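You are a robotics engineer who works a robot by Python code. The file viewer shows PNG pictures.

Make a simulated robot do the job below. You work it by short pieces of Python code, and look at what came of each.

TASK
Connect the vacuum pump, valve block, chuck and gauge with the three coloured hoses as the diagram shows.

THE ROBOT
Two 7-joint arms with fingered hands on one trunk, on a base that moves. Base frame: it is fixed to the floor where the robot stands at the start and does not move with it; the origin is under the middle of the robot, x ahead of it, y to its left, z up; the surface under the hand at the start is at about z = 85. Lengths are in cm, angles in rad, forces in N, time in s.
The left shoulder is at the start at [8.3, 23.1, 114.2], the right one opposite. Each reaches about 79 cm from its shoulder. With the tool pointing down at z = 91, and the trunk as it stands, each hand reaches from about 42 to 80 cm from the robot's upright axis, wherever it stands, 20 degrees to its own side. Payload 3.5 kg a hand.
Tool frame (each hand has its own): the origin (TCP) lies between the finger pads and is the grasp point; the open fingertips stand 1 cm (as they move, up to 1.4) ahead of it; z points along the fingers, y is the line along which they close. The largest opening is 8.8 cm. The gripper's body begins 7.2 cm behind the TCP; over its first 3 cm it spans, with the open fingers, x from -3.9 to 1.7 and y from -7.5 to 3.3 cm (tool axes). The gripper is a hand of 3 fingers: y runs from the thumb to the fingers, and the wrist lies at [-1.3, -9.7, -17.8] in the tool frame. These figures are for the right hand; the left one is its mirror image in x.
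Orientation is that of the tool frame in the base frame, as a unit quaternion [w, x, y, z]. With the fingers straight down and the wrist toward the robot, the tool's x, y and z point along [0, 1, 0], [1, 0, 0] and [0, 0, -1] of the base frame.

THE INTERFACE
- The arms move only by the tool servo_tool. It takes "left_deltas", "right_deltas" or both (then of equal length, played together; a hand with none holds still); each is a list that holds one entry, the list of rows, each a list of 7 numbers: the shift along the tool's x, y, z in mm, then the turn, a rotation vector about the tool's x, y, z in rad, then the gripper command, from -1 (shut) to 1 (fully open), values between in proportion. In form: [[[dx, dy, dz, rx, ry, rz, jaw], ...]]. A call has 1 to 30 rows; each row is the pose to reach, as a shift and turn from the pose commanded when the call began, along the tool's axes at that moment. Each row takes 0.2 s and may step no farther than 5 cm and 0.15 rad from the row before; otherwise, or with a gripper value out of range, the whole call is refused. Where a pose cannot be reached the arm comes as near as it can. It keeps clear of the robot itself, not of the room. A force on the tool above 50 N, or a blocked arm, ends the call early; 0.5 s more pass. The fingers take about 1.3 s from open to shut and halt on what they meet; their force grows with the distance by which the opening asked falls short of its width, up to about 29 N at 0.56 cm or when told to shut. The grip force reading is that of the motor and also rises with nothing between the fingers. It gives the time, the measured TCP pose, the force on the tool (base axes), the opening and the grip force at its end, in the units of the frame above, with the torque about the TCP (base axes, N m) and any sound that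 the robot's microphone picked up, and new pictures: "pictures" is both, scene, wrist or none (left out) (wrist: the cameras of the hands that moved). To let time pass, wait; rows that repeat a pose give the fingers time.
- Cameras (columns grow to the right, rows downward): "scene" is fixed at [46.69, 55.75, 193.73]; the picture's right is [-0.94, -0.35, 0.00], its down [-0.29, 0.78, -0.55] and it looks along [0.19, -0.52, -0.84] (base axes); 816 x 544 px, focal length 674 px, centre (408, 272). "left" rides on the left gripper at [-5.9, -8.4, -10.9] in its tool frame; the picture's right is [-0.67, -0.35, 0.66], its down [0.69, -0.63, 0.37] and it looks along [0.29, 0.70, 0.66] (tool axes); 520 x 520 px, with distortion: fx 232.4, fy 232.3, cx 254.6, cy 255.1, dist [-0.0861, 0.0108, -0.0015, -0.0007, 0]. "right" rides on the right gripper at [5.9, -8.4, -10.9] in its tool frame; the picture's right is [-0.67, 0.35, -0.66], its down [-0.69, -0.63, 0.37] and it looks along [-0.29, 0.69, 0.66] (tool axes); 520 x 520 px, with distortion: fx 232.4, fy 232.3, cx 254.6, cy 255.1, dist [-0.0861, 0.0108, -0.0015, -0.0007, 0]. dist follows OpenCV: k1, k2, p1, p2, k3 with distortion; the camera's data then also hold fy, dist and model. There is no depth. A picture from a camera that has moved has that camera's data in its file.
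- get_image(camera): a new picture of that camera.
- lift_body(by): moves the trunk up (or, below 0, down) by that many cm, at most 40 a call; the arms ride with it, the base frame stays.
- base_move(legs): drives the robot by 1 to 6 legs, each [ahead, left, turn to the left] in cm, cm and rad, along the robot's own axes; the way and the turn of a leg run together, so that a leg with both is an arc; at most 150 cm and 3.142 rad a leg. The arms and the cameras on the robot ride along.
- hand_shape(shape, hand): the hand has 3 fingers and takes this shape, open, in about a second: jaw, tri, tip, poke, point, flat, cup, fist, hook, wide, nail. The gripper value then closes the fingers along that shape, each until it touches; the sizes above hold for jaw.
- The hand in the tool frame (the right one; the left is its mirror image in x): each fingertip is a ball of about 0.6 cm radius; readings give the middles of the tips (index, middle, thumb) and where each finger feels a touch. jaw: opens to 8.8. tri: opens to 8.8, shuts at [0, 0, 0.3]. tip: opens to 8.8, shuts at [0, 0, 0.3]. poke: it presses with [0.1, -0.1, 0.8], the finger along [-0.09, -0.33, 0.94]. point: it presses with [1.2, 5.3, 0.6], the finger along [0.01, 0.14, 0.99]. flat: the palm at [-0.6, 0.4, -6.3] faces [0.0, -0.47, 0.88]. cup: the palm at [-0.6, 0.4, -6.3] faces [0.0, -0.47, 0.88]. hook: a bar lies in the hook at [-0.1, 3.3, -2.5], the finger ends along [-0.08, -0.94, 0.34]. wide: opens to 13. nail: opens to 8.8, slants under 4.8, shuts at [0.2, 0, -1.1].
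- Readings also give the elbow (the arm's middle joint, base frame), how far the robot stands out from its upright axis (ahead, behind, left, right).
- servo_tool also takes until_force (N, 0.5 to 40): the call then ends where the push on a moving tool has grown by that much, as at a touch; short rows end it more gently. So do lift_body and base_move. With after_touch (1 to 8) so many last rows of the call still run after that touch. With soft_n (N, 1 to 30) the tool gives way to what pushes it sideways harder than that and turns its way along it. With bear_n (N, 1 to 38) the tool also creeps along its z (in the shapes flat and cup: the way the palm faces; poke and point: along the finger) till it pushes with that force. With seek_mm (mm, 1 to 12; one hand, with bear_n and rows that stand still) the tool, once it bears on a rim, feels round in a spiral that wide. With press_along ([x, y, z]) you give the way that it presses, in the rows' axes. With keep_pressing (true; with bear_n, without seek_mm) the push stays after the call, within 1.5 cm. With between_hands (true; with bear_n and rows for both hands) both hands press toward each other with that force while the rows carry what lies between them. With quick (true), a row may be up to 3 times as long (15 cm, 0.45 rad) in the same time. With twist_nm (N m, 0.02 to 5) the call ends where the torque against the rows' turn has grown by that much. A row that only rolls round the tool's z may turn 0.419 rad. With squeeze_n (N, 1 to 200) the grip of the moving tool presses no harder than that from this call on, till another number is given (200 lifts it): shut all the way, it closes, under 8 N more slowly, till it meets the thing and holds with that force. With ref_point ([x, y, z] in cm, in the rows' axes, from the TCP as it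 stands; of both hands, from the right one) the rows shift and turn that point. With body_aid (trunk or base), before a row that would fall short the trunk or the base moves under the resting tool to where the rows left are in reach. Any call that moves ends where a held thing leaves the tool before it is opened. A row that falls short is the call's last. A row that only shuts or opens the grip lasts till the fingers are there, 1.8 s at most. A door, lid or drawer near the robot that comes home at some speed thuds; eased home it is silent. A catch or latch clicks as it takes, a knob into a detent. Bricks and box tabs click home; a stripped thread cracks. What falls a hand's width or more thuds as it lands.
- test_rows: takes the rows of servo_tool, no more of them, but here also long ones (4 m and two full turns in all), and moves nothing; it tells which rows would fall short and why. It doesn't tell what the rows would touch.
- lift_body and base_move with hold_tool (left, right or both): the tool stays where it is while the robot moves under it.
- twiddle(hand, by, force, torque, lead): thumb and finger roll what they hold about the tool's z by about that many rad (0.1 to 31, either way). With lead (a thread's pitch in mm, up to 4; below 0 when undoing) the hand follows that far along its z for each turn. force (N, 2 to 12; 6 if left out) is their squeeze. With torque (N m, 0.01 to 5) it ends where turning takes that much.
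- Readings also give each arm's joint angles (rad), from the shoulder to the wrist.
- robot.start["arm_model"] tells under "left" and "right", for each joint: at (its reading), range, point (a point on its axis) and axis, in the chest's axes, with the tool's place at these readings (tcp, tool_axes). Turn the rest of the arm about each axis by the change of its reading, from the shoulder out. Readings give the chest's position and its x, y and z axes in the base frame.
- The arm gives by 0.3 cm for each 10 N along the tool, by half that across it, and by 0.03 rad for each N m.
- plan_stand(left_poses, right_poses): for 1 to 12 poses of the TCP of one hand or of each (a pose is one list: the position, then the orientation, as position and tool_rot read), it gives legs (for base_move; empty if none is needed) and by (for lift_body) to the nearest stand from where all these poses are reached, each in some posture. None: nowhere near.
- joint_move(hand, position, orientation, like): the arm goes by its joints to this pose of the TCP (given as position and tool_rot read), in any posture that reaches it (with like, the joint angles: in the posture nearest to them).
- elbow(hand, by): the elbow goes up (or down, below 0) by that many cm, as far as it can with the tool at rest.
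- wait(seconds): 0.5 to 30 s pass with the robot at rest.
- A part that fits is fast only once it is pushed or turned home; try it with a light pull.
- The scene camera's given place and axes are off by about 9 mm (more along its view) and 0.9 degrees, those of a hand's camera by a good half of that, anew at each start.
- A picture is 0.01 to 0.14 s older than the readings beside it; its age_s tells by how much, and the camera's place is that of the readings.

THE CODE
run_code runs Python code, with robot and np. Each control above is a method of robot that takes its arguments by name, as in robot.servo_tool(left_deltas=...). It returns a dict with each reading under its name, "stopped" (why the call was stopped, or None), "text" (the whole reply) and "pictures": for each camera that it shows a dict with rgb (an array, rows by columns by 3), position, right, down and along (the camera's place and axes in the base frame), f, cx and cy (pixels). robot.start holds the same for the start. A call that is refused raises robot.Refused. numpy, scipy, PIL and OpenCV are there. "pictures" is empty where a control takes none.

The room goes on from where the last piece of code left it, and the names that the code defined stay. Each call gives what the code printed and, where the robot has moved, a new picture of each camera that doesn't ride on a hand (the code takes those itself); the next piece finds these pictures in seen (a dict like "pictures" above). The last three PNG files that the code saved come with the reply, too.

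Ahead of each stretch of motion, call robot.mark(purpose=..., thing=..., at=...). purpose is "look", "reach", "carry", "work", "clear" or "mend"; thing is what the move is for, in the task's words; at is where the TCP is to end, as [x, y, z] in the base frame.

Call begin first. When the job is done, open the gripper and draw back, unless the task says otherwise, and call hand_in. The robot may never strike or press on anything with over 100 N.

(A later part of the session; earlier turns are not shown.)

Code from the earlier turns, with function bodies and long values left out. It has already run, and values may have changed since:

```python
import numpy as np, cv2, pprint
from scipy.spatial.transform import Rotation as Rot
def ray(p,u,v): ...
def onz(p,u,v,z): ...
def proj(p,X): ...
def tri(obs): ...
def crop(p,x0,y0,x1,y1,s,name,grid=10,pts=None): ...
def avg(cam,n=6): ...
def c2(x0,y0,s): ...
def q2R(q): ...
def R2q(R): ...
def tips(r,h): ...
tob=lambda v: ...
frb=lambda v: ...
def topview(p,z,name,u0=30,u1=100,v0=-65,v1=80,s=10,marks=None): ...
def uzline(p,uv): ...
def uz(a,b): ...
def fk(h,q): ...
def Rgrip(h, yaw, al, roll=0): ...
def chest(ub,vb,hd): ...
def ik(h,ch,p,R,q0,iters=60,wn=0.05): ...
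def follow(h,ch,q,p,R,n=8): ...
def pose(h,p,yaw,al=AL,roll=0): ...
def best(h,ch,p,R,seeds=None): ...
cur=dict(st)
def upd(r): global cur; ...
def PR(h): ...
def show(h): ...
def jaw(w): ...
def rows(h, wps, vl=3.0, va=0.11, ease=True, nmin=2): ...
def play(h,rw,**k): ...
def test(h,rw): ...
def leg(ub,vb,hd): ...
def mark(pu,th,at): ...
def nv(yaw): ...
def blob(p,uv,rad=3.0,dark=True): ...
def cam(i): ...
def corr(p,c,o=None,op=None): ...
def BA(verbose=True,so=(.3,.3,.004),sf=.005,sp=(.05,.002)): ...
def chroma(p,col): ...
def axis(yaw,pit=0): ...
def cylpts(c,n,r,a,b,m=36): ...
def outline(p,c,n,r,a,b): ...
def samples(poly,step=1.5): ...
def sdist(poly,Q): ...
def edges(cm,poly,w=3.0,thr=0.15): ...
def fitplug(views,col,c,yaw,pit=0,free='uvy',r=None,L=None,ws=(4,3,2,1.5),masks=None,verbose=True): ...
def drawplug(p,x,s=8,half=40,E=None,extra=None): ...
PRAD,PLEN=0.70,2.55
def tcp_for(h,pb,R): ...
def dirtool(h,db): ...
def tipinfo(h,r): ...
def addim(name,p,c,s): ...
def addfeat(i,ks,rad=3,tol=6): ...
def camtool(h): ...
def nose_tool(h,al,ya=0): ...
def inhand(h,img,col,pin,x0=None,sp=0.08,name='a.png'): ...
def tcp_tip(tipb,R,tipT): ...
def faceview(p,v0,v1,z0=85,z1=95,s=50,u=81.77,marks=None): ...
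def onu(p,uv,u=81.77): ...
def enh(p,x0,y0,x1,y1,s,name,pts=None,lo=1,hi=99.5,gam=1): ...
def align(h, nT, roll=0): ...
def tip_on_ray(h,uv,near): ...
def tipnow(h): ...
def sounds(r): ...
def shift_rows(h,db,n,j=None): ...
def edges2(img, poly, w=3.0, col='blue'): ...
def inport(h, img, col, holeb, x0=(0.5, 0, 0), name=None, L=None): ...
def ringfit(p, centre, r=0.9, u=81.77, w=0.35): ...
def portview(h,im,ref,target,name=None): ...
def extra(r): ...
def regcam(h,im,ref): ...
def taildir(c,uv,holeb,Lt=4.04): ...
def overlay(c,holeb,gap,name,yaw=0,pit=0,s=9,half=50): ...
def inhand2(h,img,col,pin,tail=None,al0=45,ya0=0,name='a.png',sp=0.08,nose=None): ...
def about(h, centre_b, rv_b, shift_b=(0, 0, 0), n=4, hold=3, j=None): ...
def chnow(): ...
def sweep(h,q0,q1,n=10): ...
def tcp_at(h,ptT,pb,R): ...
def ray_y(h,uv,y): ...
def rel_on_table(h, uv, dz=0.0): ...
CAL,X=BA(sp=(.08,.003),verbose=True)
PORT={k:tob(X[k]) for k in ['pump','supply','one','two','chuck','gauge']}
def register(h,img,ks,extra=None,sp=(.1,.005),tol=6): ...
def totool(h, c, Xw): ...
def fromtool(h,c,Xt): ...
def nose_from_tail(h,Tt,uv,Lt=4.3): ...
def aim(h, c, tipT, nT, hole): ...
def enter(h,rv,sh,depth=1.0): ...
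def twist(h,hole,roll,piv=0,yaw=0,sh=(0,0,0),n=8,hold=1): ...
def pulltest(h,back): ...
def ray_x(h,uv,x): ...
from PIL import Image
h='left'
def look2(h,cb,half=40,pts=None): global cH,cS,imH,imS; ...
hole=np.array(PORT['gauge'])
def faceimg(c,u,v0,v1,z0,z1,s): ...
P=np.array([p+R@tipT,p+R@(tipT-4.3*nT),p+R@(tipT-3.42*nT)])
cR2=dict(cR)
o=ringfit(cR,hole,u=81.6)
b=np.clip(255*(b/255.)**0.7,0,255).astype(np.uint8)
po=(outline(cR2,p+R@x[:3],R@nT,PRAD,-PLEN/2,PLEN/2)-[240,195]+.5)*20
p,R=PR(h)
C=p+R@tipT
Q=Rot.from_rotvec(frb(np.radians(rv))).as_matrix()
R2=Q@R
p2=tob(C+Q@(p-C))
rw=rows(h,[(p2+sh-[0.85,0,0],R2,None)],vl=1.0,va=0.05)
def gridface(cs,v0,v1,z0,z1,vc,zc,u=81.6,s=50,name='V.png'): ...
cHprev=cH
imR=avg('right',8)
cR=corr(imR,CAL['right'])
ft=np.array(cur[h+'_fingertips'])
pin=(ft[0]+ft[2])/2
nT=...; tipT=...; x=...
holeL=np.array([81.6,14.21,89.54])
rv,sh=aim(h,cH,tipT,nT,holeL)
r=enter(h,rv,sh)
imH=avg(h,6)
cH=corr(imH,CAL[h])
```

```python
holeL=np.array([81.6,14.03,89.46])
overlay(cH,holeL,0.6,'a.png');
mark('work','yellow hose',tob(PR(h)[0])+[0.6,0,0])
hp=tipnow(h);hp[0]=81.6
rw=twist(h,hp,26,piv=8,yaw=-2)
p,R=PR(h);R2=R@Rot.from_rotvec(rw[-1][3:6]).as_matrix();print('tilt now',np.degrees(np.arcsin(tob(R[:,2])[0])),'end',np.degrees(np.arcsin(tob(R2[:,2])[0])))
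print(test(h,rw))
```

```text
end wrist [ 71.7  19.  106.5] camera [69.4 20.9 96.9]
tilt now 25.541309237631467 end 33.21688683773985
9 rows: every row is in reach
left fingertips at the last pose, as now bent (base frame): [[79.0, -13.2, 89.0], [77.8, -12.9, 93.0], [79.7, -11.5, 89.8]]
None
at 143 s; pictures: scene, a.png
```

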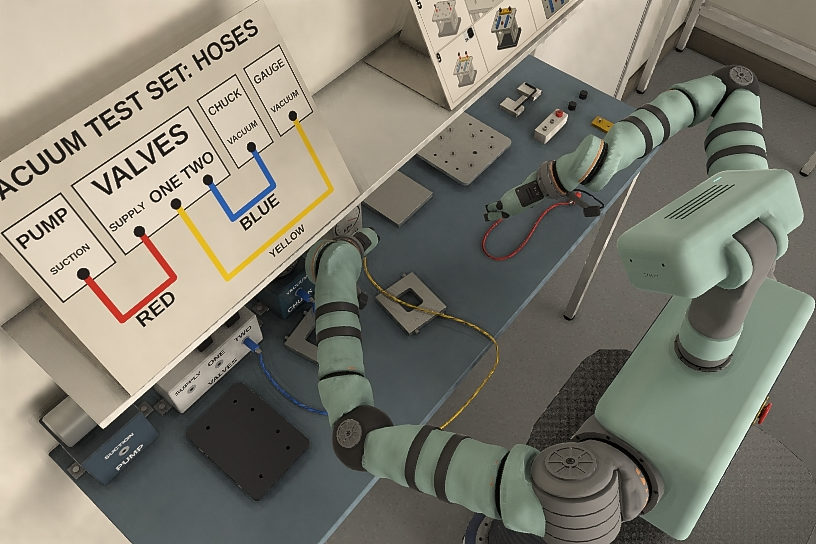

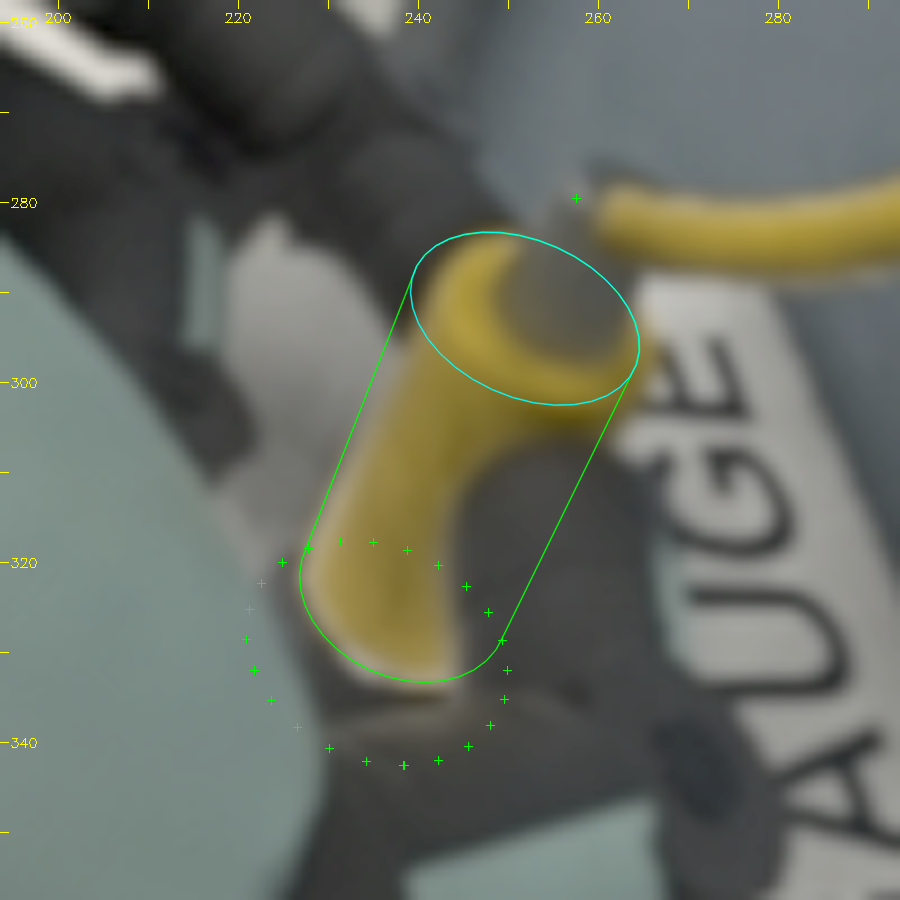

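```python
rw=twist(h,hp,26,piv=8,yaw=-2,sh=(0,0,0.08))
r=play(h,rw,bear_n=18,press_along=dirtool(h,[1,0,0]));tipinfo(h,r);print(r.get('heard'),tipnow(h));print(r['text'][-600:])
imH=avg(h,6);cH=corr(imH,CAL[h]);imR=avg('right',6);cR=corr(imR,CAL['right'])
overlay(cH,holeL,0.05,'a.png');
gridface([cHprev,cH,cR],8.5,19.5,84.5,102,14,90)
```

```text
end wrist [ 71.7  19.  106.6] camera [69.4 20.9 97. ]
left t 145.5 stop None | tcp [80.788 14.239 88.73 ] F [-13.571  -2.371  -4.9  ] open 0.85 grip 23.9
   q [1.422, 0.496, -1.012, 1.192, 1.508, -1.248, -0.607] elbow [ 53.1  40.4 105.6] stand [15.3 12.4] -0.2 chest z 111.65
   tips [[-0.31, 0.89, -1.09], [0.77, -0.16, -4.98], [-0.37, -1.17, -1.15]] touch [[-0.06, 0.48, -0.92], None, [-0.48, -0.79, -1.2]] 
   bench [[79.89, 13.21, 89.18], [79.91, 15.16, 89.83]]
snap [82.562 13.887 89.9  ]
01, -0.02, 0.01]
right_opening: 2.02
right_grasp_force: 0.1
right_shape: nail
right_fingertips: [[0.21, 1.63, -1.1], [-0.73, -0.24, -3.96], [0.22, -1.63, -1.07]]
right_joint angles: [1.452, 1.478, -1.148, 2.449, 1.274, -1.049, 0.44]
right_elbow: [24.35, -47.45, 117.47]
left joints allow a turn about the tool's z of: [0.873, -2.618]
trunk travel left (down, up): [-19.6, 25.9]
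robot x, y, heading: [18.52, 6.7, -0.337]
stands out: [66.0, 24.7, 34.9, 55.9]
chest position: [20.81, 5.94, 111.65]
chest axes: [[0.9293, -0.3234, -0.1785], [0.3288, 0.9444, 0.0012], [0.1682, -0.0598, 0.9839]]
heard: snap
at 146 s; pictures: scene, a.png, V.png
```

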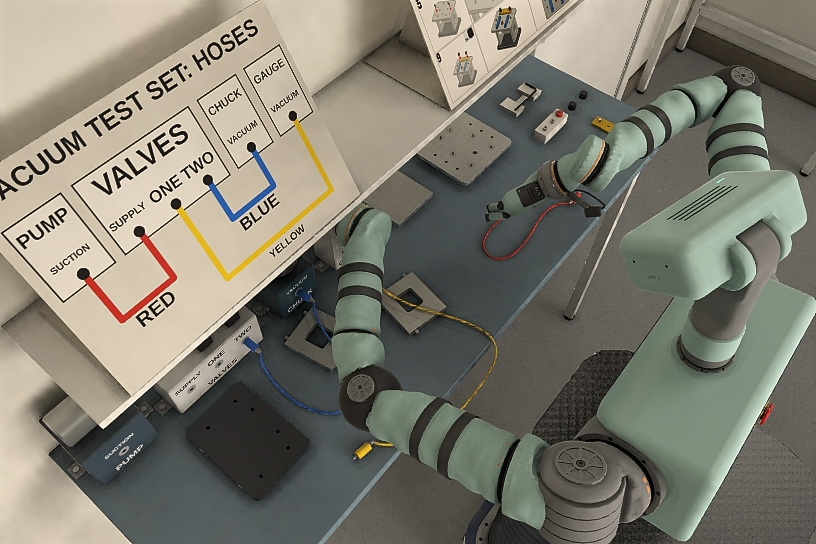

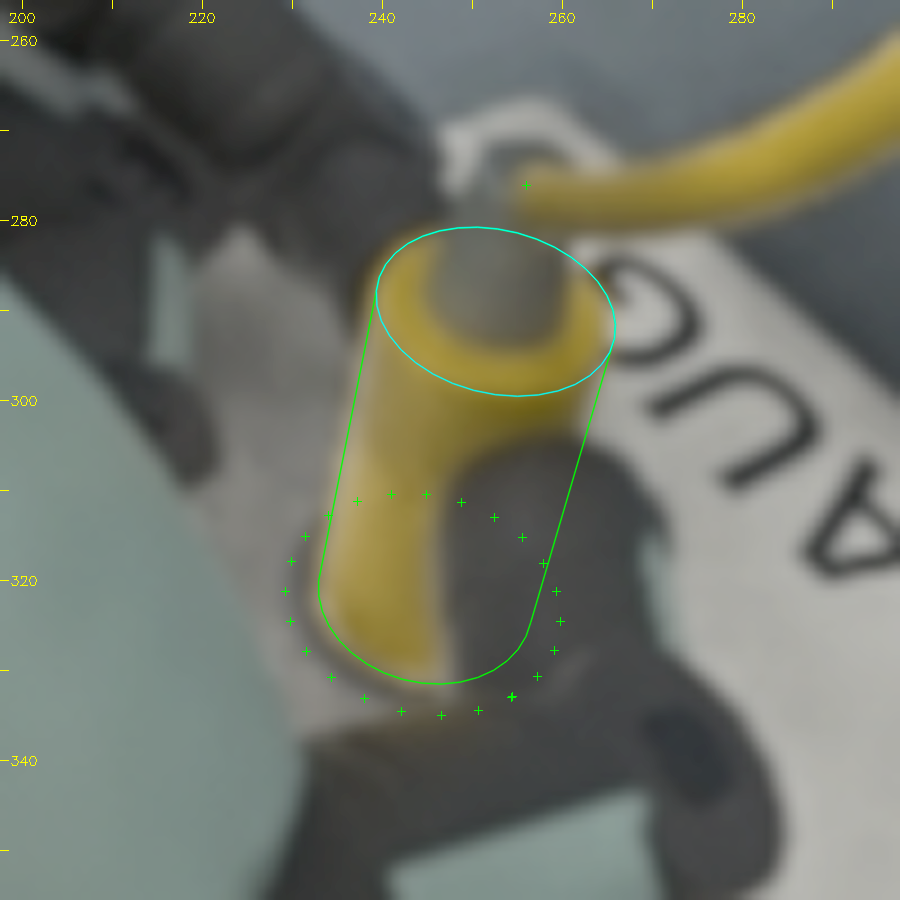

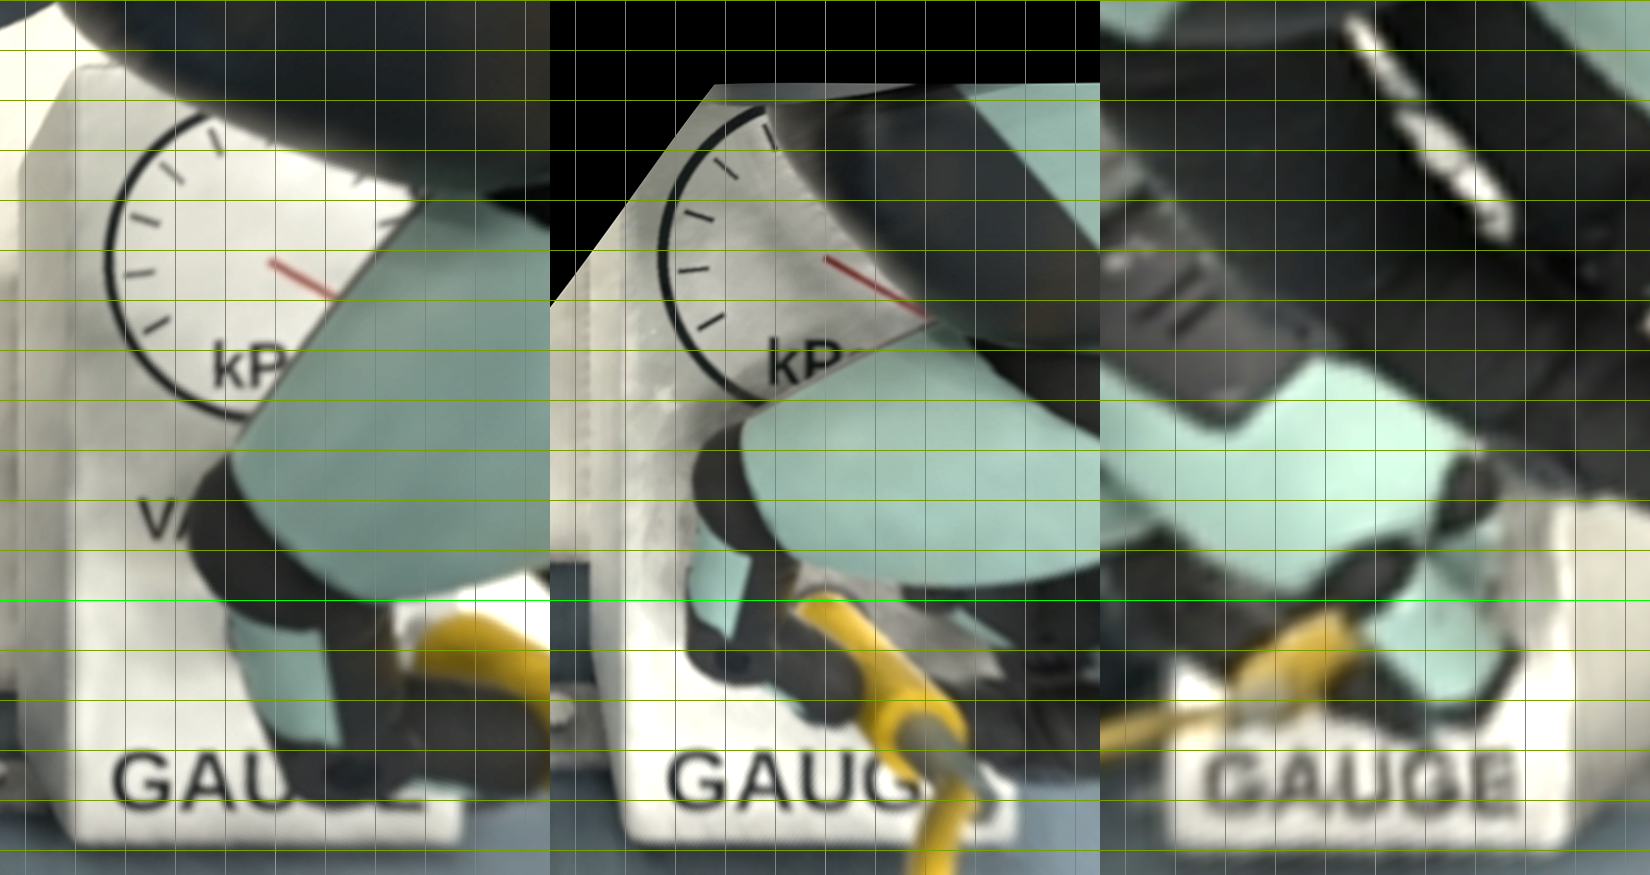

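```python
f=pulltest(h,1.15);tipinfo(h,cur)
imH=avg(h,4);cH=corr(imH,CAL[h]);overlay(cH,holeL,0.05,'a.png');
imS=avg('scene',8);cS=corr(imS,CAL['scene'])
topview(cS,85.85,'T.png',48,62,33,48,60);
```

```text
left t 146.6 stop None | tcp [80.441 14.415 88.63 ] F [ 8.327 -0.82  -1.6  ] open 0.71 grip 23.9
   q [1.415, 0.52, -1.016, 1.25, 1.496, -1.262, -0.559] elbow [ 52.7  41.1 105.6] stand [15.3 12.4] -0.2 chest z 111.69
   pull [ 7.132 -1.435 -2.51 ] None
   tips [[-0.26, 0.89, -1.0], [0.77, -0.16, -4.98], [-0.1, -1.11, -1.07]] touch [[-0.05, 0.55, -0.95], None, [-0.1, -0.89, -1.14]] 
   bench [[79.64, 13.39, 89.03], [79.83, 15.24, 89.78]]
at 147 s; pictures: scene, a.png, T.png
```

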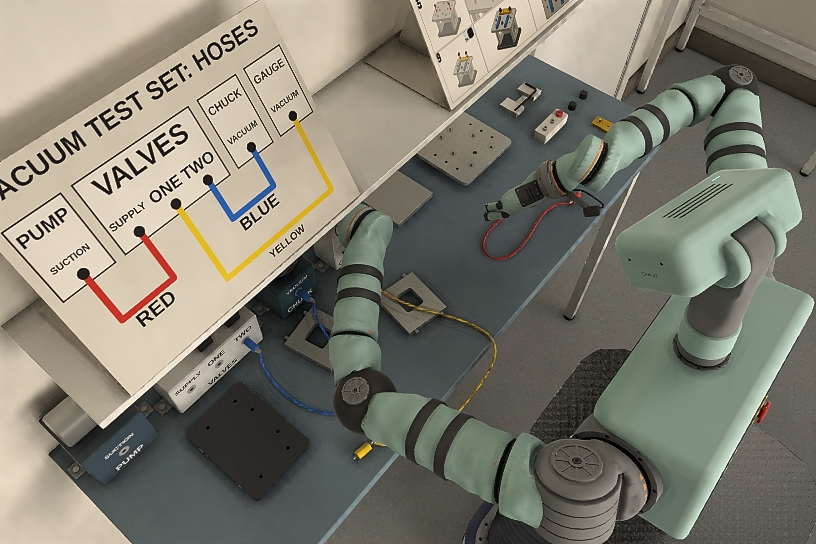

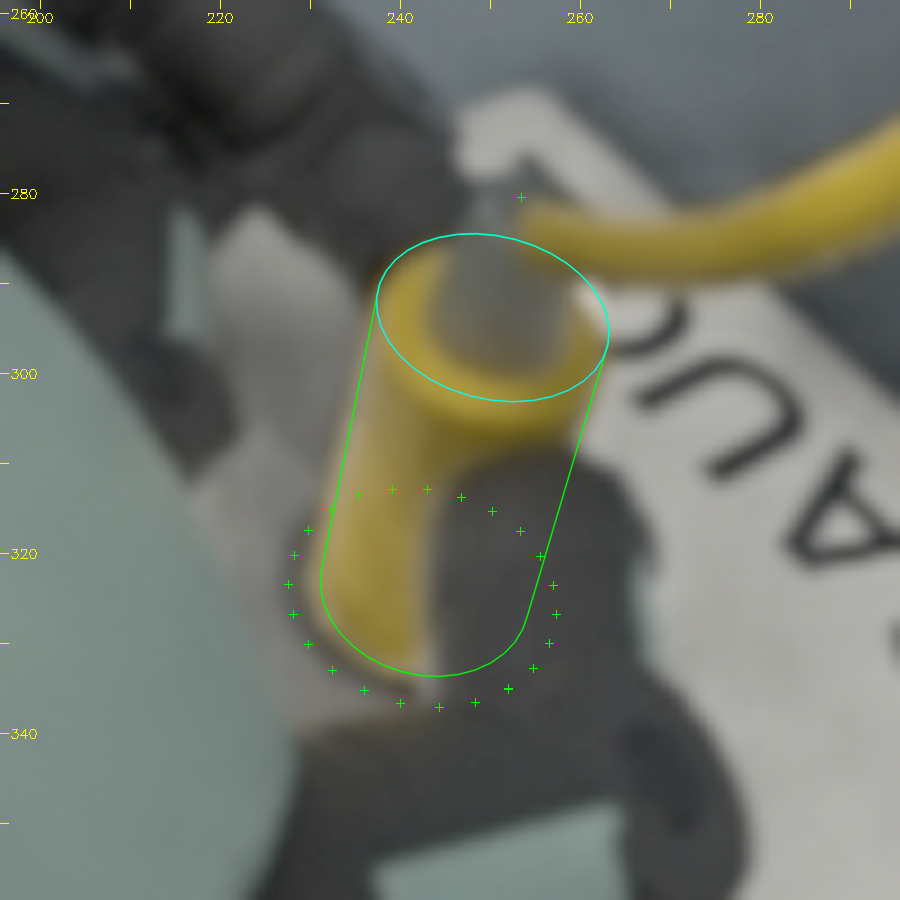

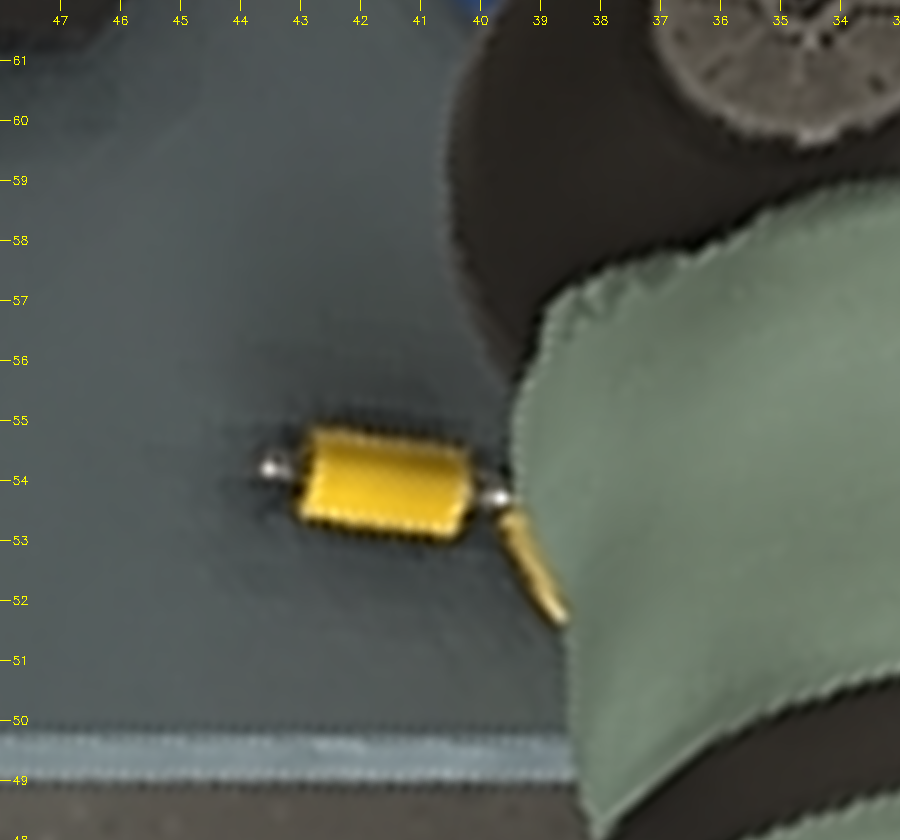

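```python
p,R=PR(h);pb=tob(p)
mark('clear','yellow hose',pb+[-5,0,5])
d=np.array(dirtool(h,[1,0,0]))*3
r=play(h,[[*map(float,d),0,0,0,-1],[*map(float,d),0,0,0,jaw(2.5)],[*map(float,d),0,0,0,jaw(2.5)]]);tipinfo(h,r)
p,R=PR(h);pb=tob(p)
RB=Rgrip(h,83,39)
midT=np.array([-0.14,-0.04,-1.02])
Bc=np.array([53.97,41.55,85.85]);nB=np.array([np.cos(np.radians(83)),np.sin(np.radians(83)),0])
pinB=Bc-0.45*nB
gB=tcp_at(h,midT,pinB,RB);print(gB)
wp=[(pb+[-0.9,0,2.2],None,None),(pb+[-5,1.5,5.5],Rgrip(h,6,35,8),None),([67,28,96],Rgrip(h,42,38),jaw(1.9)),([56,39,93],Rgrip(h,78,39),jaw(1.8)),(gB+[0,-0.3,2.5],RB,None)]
rw=rows(h,wp,vl=2.6,va=0.1);print(len(rw));print(test(h,rw))
rw2=rows(h,wp+[(gB,RB,None)],vl=2.8,va=0.11);print(len(rw2));print(test(h,rw2))
```

```text
left t 148.2 stop None | tcp [80.474 14.289 88.81 ] F [0.691 0.451 0.3  ] open 2.54 grip 0.1
   q [1.417, 0.515, -1.014, 1.237, 1.497, -1.258, -0.569] elbow [ 52.6  40.4 105.6] stand [15.3 12.4] -0.2 chest z 111.62
   tips [[-0.09, 1.9, -1.13], [0.7, -0.3, -4.04], [-0.08, -1.87, -1.07]] touch None 
   bench [[79.69, 12.24, 89.09], [79.91, 15.83, 90.21]]
[54.046 41.844 85.145]
21
21 rows: left hand would fall short: row 16, 17, 18, 19, 20, 21 (row 16: joint 4, 6 at its end (1 is at the shoulder); short by 0.7 cm and 0.017 rad; the last pose is in reach with the trunk moved by 5.0 cm; with body_aid the robot looks for a place from which the rows are in reach)
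left fingertips at the last pose, as now bent (base frame): [[65.9, 20.0, 88.2], [63.4, 20.0, 91.0], [62.5, 21.8, 88.3]]
None
20
20 rows: left hand would fall short: row 15, 16, 17, 18, 19 (row 15: joint 4, 6 at its end (1 is at the shoulder); short by 2.1 cm and 0.07 rad; another posture of the arm reaches the last pose; with body_aid the robot looks for a place from which the rows are in reach)
left fingertips at the last pose, as now bent (base frame): [[66.0, 20.3, 85.7], [63.5, 20.3, 88.5], [62.6, 22.0, 85.8]]
None
at 148 s; pictures: scene
```

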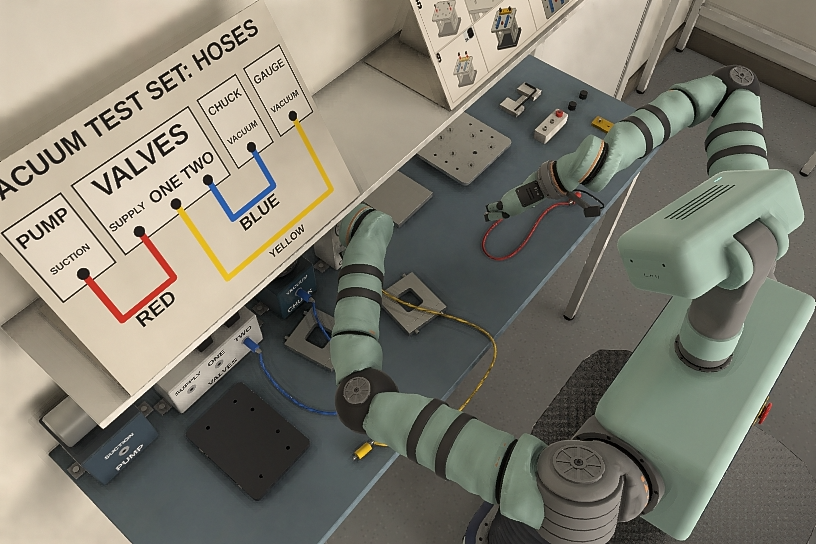

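```python
qL=[1.0,1.1,-1.1,2.35,1.3,-2.4,1.9];qLi=[1.2,0.6,-0.8,1.3,1.6,-1.0,-0.7];qR=list(cur['right_joint angles'])
one=np.array(PORT['one']);tT=np.array([2.1,-0.1,0])
poses=[('left','Bhov',gB+[0,-0.3,2.5],RB,qL),('left','Bup',gB+[1,1,6],RB,qL),('left','B',gB,RB,qL)]
for nm,al,ro,du in [('one0',26,8,0),('one1',33,-18,0.8),('one2',33,16,0.8)]:
    R_=Rgrip('left',0,al,ro);poses.append(('left',nm,tcp_tip(one+[du,0,0],R_,tT),R_,qLi))
RR=Rgrip('right',-90,38);poses+=[('right','redA',np.array([59.5,-27.8,85.1]),RR,qR),('right','redAup',np.array([59.5,-27.8,92]),RR,qR)]
for stand in [(10,12.4,0),(11,17,0),(11.5,20,0),(12,24,0),(13,28,0),(12,18,8),(10,16,-5)]:
    ch=chest(*stand);print(stand,[ (nm,round(float(m),2),round(float(e),1),round(float(q[3]),2)) for h_,nm,p_,R_,q0 in poses for q,e,pts,m in [ik(h_,ch,frb(p_),R_,q0)]])
```

```text
(10, 12.4, 0) [('Bhov', 0.14, 0.0, 2.38), ('Bup', 0.13, 0.0, 2.39), ('B', 0.18, 0.0, 2.34), ('one0', 0.5, 0.0, 0.53), ('one1', 0.09, 1.7, 0.13), ('one2', 0.73, 0.0, 0.77), ('redA', 0.43, 0.0, 2.08), ('redAup', 0.35, 0.0, 2.16)]
(11, 17, 0) [('Bhov', 0.14, 0.0, 2.38), ('Bup', 0.12, 0.0, 2.4), ('B', 0.17, 0.0, 2.34), ('one0', 0.81, 0.0, 0.84), ('one1', 0.5, 0.0, 0.59), ('one2', 0.94, 0.0, 0.98), ('redA', 0.44, 0.0, 2.07), ('redAup', 0.36, 0.0, 2.15)]
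(11.5, 20, 0) [('Bhov', 0.05, 0.0, 2.36), ('Bup', 0.11, 0.0, 2.38), ('B', 0.13, 0.0, 2.32), ('one0', 0.87, 0.0, 0.95), ('one1', 0.56, 0.0, 0.78), ('one2', 1.03, 0.0, 1.07), ('redA', 0.47, 0.0, 2.05), ('redAup', 0.39, 0.0, 2.12)]
(12, 24, 0) [('Bhov', 0.02, 0.0, 2.31), ('Bup', 0.04, 0.0, 2.34), ('B', 0.01, 0.0, 2.27), ('one0', 0.93, 0.0, 1.05), ('one1', 0.64, 0.0, 0.94), ('one2', 1.11, 0.0, 1.15), ('redA', 0.53, 0.0, 1.99), ('redAup', 0.45, 0.0, 2.06)]
(13, 28, 0) [('Bhov', 0.06, 0.0, 2.25), ('Bup', 0.06, 0.0, 2.29), ('B', 0.02, 0.0, 2.22), ('one0', 1.0, 0.0, 1.15), ('one1', 0.74, 0.0, 1.09), ('one2', 1.19, 0.0, 1.23), ('redA', 0.58, 0.0, 1.93), ('redAup', 0.51, 0.0, 2.0)]
(12, 18, 8) [('Bhov', 0.23, 0.0, 2.28), ('Bup', 0.22, 0.0, 2.3), ('B', 0.27, 0.0, 2.24), ('one0', 0.58, 0.0, 0.61), ('one1', 0.04, 0.4, 0.08), ('one2', 0.76, 0.0, 0.8), ('redA', 0.33, 0.0, 2.19), ('redAup', 0.25, 0.0, 2.27)]
(10, 16, -5) [('Bhov', 0.09, 0.0, 2.43), ('Bup', 0.07, 0.0, 2.45), ('B', 0.12, 0.0, 2.39), ('one0', 0.78, 0.0, 0.89), ('one1', 0.45, 0.0, 0.63), ('one2', 0.97, 0.0, 1.02), ('redA', 0.54, 0.0, 1.97), ('redAup', 0.46, 0.0, 2.05)]
at 148 s; pictures: none, as the robot has not moved
```

```python
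p,R=PR(h);pb=tob(p)
r=play(h,rows(h,[(pb+[-0.9,0,2.2],None,None),(pb+[-4.5,0.5,5],Rgrip(h,3,35,8),None)],vl=1.8,va=0.08),)
mark('reach','yellow hose',gB)
upd(robot.base_move(legs=[leg(11.5,17.5,0)]));show(h)
wp=[([65,29,95.5],Rgrip(h,40,38),jaw(1.9)),([56.5,38.5,92.5],Rgrip(h,76,39),jaw(1.8)),(gB+[0,-0.3,2.6],RB,None)]
rw=rows(h,wp,vl=2.6,va=0.1);print(len(rw));t=robot.test_rows(left_deltas=[rw]);print(t['text'][:400])
```

```text
left t 149.9 stop None | tcp [75.769 14.829 93.96 ] F [ 0.418 -0.596  0.2  ] open 2.54 grip 0.0
   q [1.36, 0.693, -0.953, 1.63, 1.405, -1.246, -0.232] elbow [ 51.4  46.2 105.7] stand [15.3 12.4] -0.2 chest z 111.62
left t 151.4 stop None | tcp [72.019 20.431 93.66 ] F [-0.164  0.472 -0.5  ] open 2.54 grip 0.0
   q [1.356, 0.693, -0.951, 1.628, 1.407, -1.241, -0.239] elbow [ 47.8  51.7 105.8] stand [11.4 17.8] 0.1 chest z 111.68
18
every row is in reach
left fingertips at the last pose, as now bent (base frame): [[65.9, 19.9, 88.6], [63.5, 19.8, 91.4], [62.4, 21.6, 88.6]]
at 151 s; pictures: scene
```

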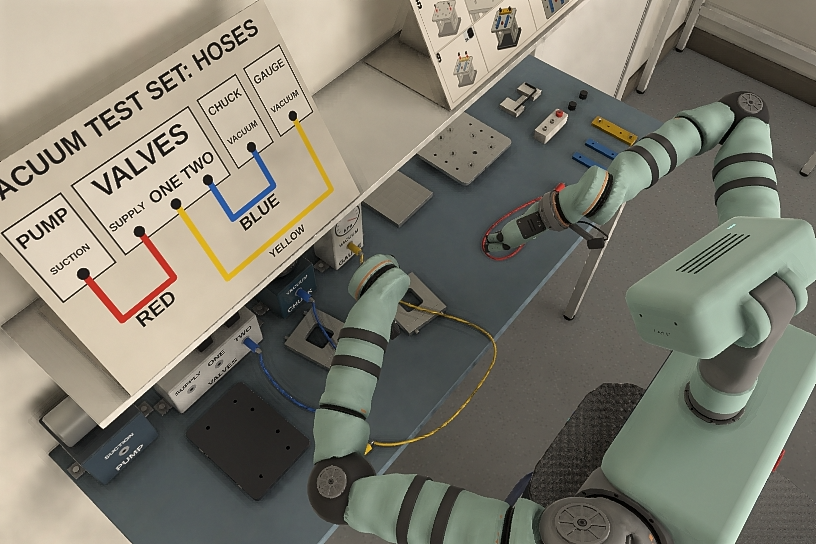

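```python
r=play(h,rw);tipinfo(h,r)
imH=avg(h,6);cH=corr(imH,CAL[h]);imS=avg('scene',6);cS=corr(imS,CAL['scene'])
for z in (85.7,85.85): xB,E=fitplug([cH],'yellow',[53.97,41.55,z],83)
Image.fromarray(drawplug(cH,xB,s=8,half=55,E=E[0],extra=proj(cH,tips(cur,h)))).save('a.png')
look2(h,[54,41.5,86],pts=[[53.97,41.55,85.85]])
```

```text
left t 155.6 stop None | tcp [53.911 41.4   87.89 ] F [ 0.193 -0.251  0.4  ] open 1.95 grip 0.0
   q [1.276, 1.049, -1.382, 2.407, 1.52, -2.578, 2.231] elbow [ 42.6  60.9 107.2] stand [11.4 17.7] -0.0 chest z 111.94
   tips [[-0.25, 1.48, -1.05], [0.7, -0.3, -4.04], [-0.18, -1.66, -1.25]] touch None 
   bench [[55.27, 40.36, 88.55], [52.15, 40.69, 88.75]]
{'u': 53.81, 'v': 41.43, 'z': 85.7, 'y': 82.42, 'p': 0.0, 'r': 0.7, 'L': 2.55} n [64] med 0.11
{'u': 53.62, 'v': 41.18, 'z': 85.85, 'y': 81.55, 'p': 0.0, 'r': 0.7, 'L': 2.55} n [64] med 0.14
at 156 s; pictures: scene, a.png, V.png
```

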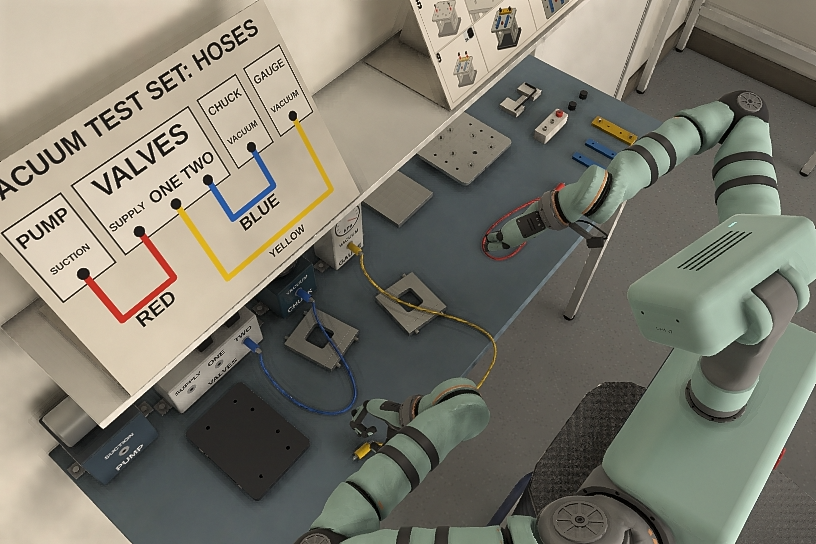

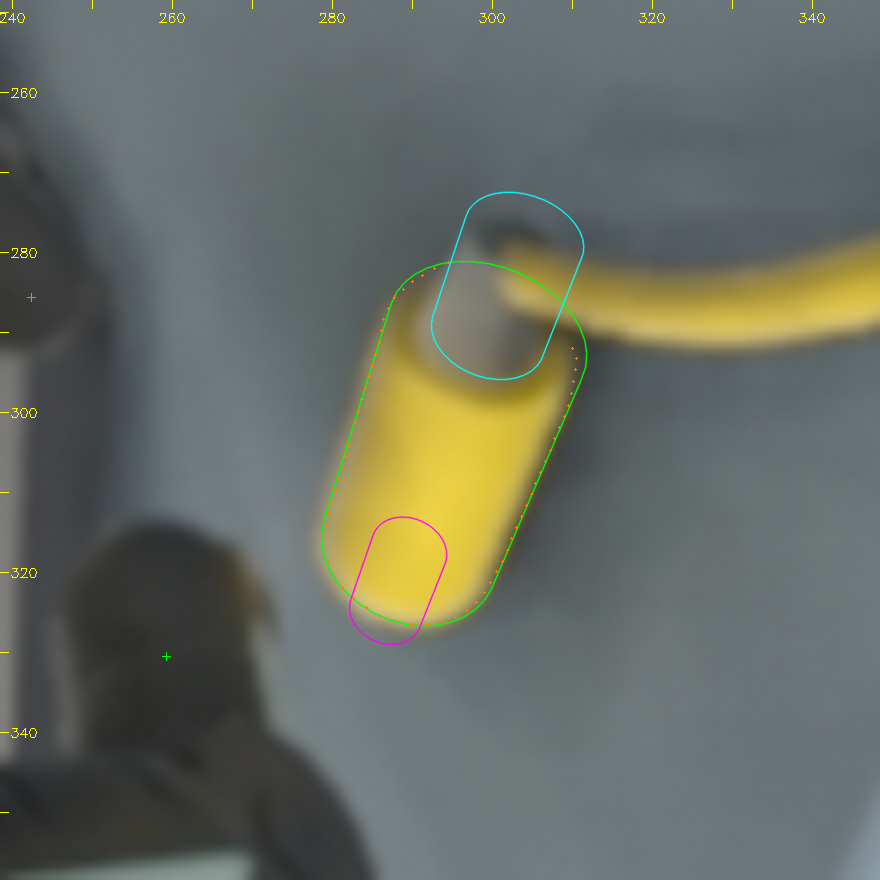

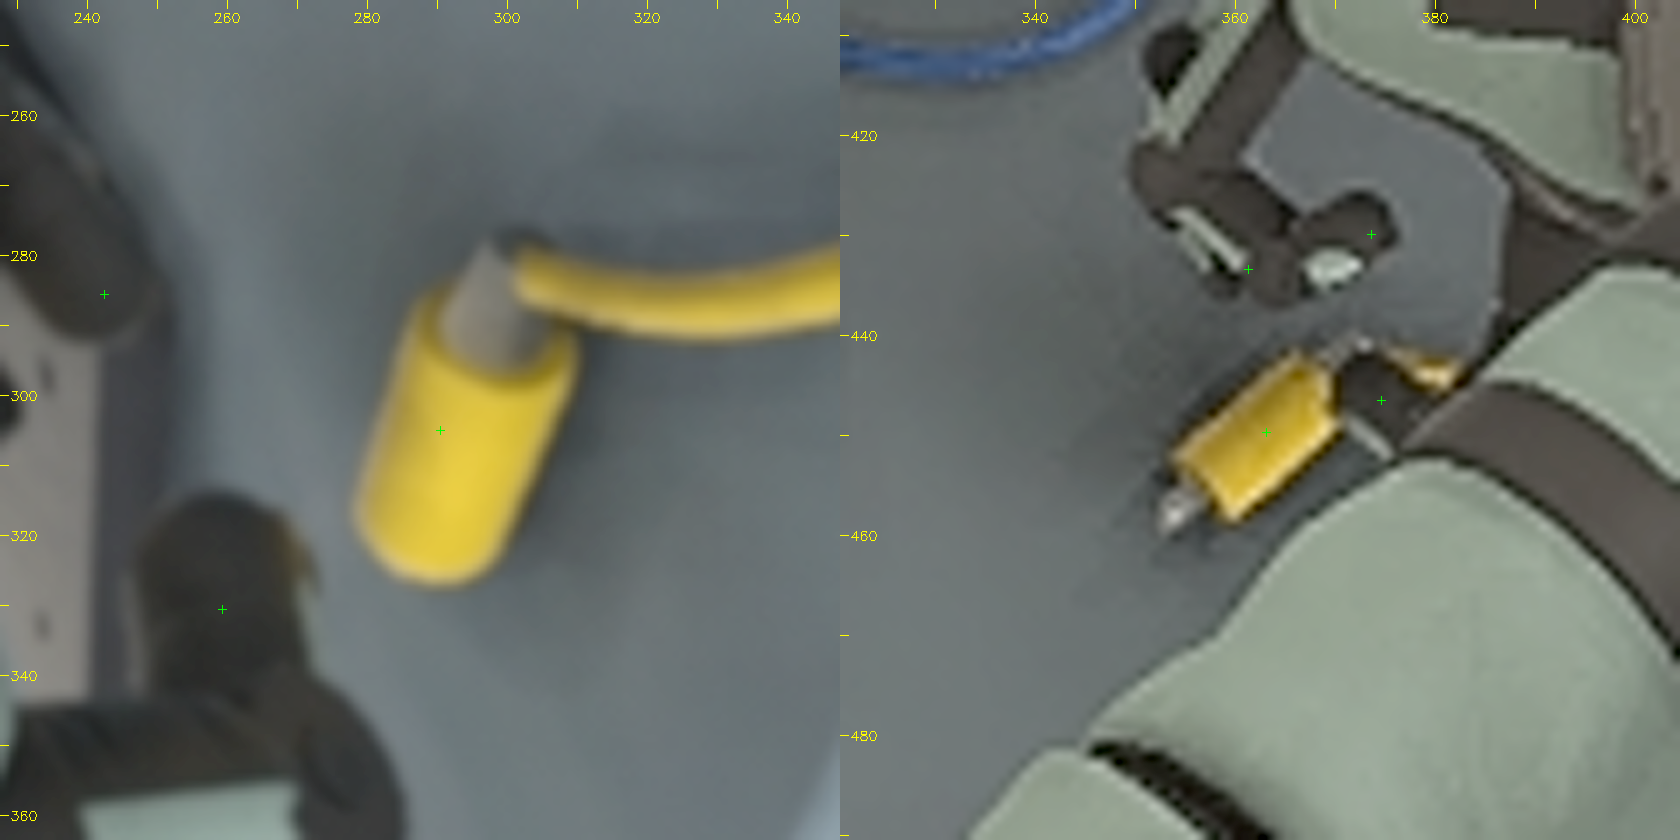

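```python
p,R=PR(h);ft=np.array(cur[h+'_fingertips']);midT=(ft[0]+ft[2])/2
R2=Rot.from_rotvec(frb(nB)*np.radians(-1.5)).as_matrix()@R
w2=tcp_at(h,midT,[53.82,41.02,86.5],R2); w3=tcp_at(h,midT,[53.82,41.05,85.5],R2)
rw=rows(h,[(w2,R2,None)],vl=0.7,ease=False);n1=len(rw)
rw=rw+rows(h,[(w3,R2,None)],vl=0.2,ease=False)[-5:]
r=play(h,rw,until_force=3);tipinfo(h,r)
look2(h,[54,41.5,86])
```

```text
left t 158.2 stop stopped in row 9 (left hand): the force on the tool changed by as much as was asked; the commanded pose now lies on the row's line, as far along as the tool got | tcp [54.188 41.792 84.97 ] F [-0.6   -0.102  1.6  ] open 1.81 grip 0.0
   q [1.19, 1.031, -1.405, 2.367, 1.34, -2.505, 2.169] elbow [ 41.5  60.7 105.2] stand [11.4 17.7] -0.0 chest z 111.94
   tips [[-0.14, 1.49, -0.95], [0.7, -0.3, -4.04], [-0.18, -1.46, -1.2]] touch [[-0.49, 1.21, -0.36], None, [-0.57, -1.18, -0.5]] 
   bench [[55.57, 40.91, 85.65], [52.61, 41.08, 85.76]]
at 158 s; pictures: scene, V.png
```

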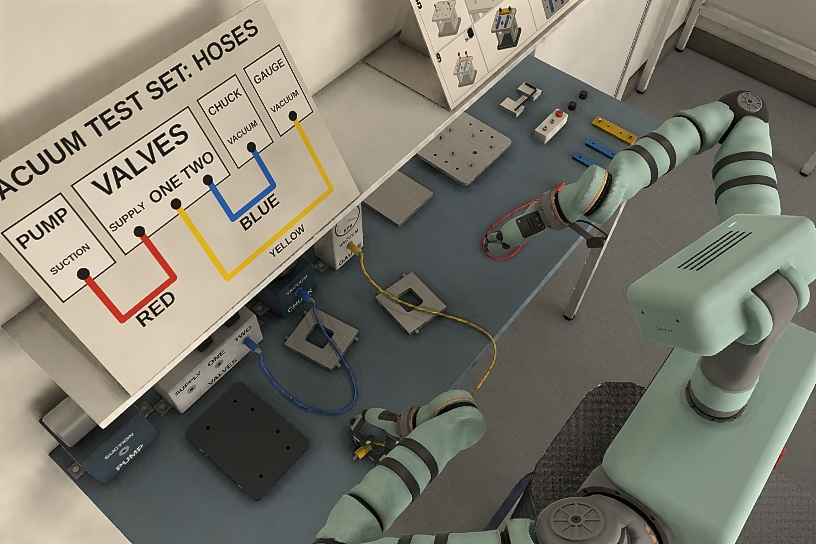

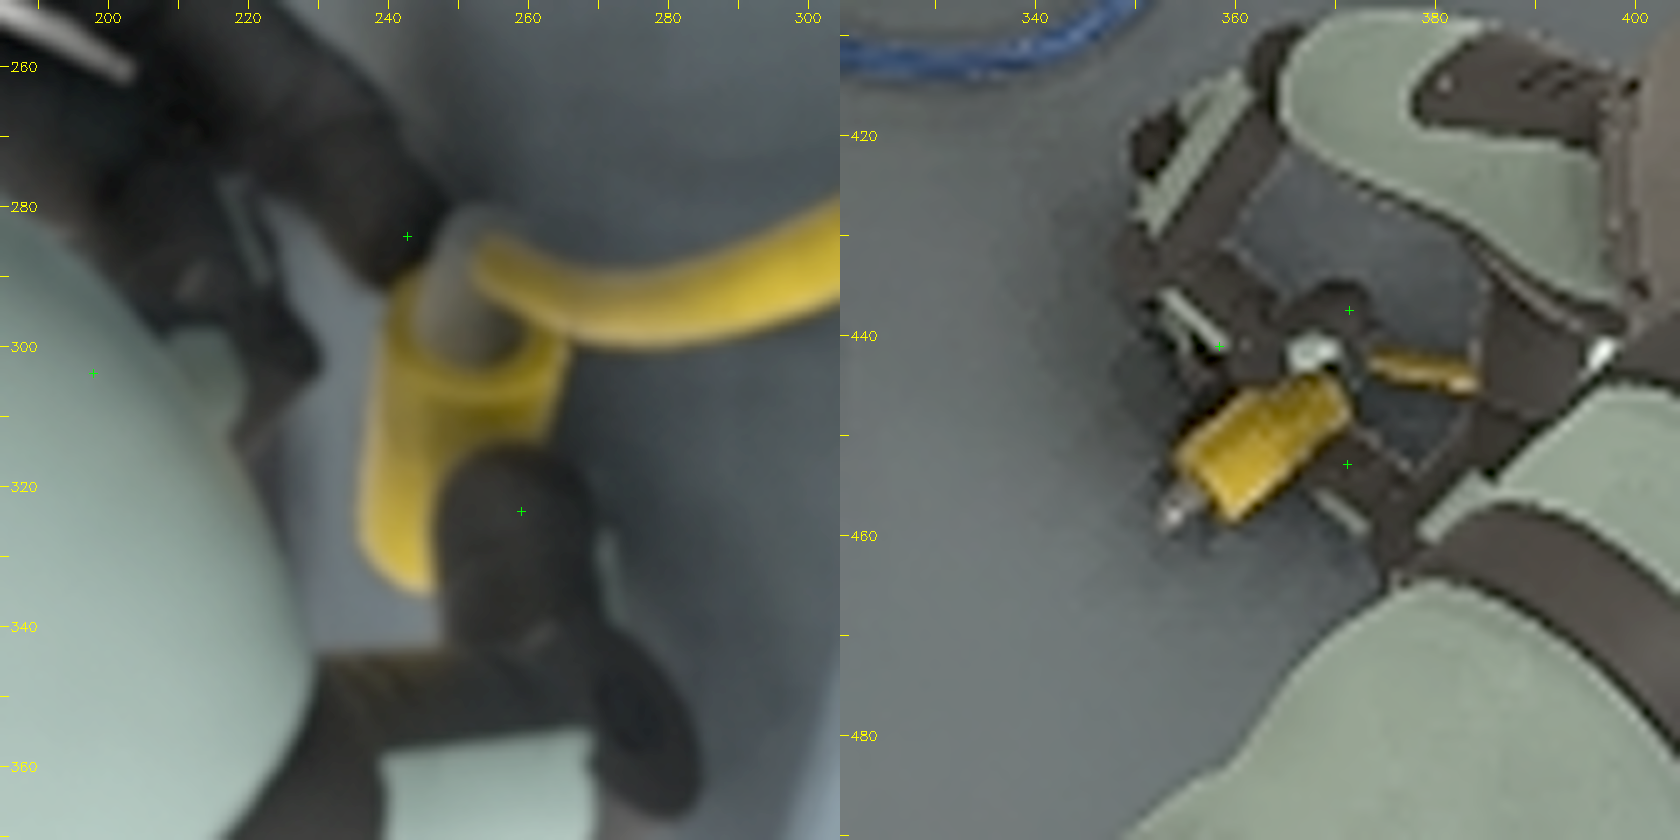

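```python
d=np.array(dirtool(h,[0,1,0.1]));d=d/np.linalg.norm(d)*1.5
r=play(h,[[*map(float,d),0,0,0,-1],[*map(float,d),0,0,0,-1]],squeeze_n=7);tipinfo(h,r)
p,R=PR(h);pb=tob(p)
if cur[h+'_opening']>0.7:
    mark('carry','yellow hose',[80,46.77,88.7])
    r=play(h,rows(h,[(pb+[0,0,2.0],None,None)],vl=0.7,ease=False));tipinfo(h,r)
look2(h,[54,41.5,88])
Ra=Rgrip(h,0,28,4)
pf=tcp_tip(one+[-5,0,0.1],Ra,np.array([2.1,-0.1,0.05]))
wp=[([55.2,45,90],Rgrip(h,78,38),None),([58.5,49.5,93],Rgrip(h,58,37),None),([65,50.5,94.5],Rgrip(h,22,34),None),([71,47.8,92.5],Rgrip(h,3,30,3),None),(pf,Ra,None)]
rw=rows(h,wp,vl=2.0,va=0.1);print(len(rw),robot.test_rows(left_deltas=[rw])['text'][:300])
```

```text
left t 159.1 stop None | tcp [54.177 42.222 84.96 ] F [-0.28  -0.414  2.3  ] open 1.18 grip 7.2
   q [1.187, 1.04, -1.405, 2.368, 1.326, -2.494, 2.159] elbow [ 41.1  61.3 105.5] stand [11.4 17.7] -0.0 chest z 111.94
   tips [[-0.36, 0.92, -1.09], [0.66, -0.36, -4.23], [-0.18, -1.33, -1.22]] touch [[-0.25, 0.59, -0.83], None, [-0.28, -0.8, -1.1]] 
   bench [[54.96, 41.15, 85.6], [52.73, 41.48, 85.76]]
left t 161.0 stop None | tcp [54.119 42.054 86.83 ] F [ 0.513 -0.563  0.4  ] open 0.94 grip 3.1
   q [1.229, 1.058, -1.382, 2.4, 1.428, -2.543, 2.194] elbow [ 41.4  61.4 106.5] stand [11.4 17.7] -0.0 chest z 111.94
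   tips [[-0.16, 0.99, -1.05], [0.76, -0.23, -4.51], [-0.18, -1.33, -1.22]] touch [[-0.21, 0.56, -1.03], None, [-0.18, -0.81, -1.24]] 
   bench [[54.99, 41.15, 87.56], [52.67, 41.32, 87.64]]
21 every row is in reach
left fingertips at the last pose, as now bent (base frame): [[85.0, 18.9, 89.7], [84.5, 20.2, 93.3], [85.7, 21.1, 90.0]]
at 161 s; pictures: scene, V.png
```

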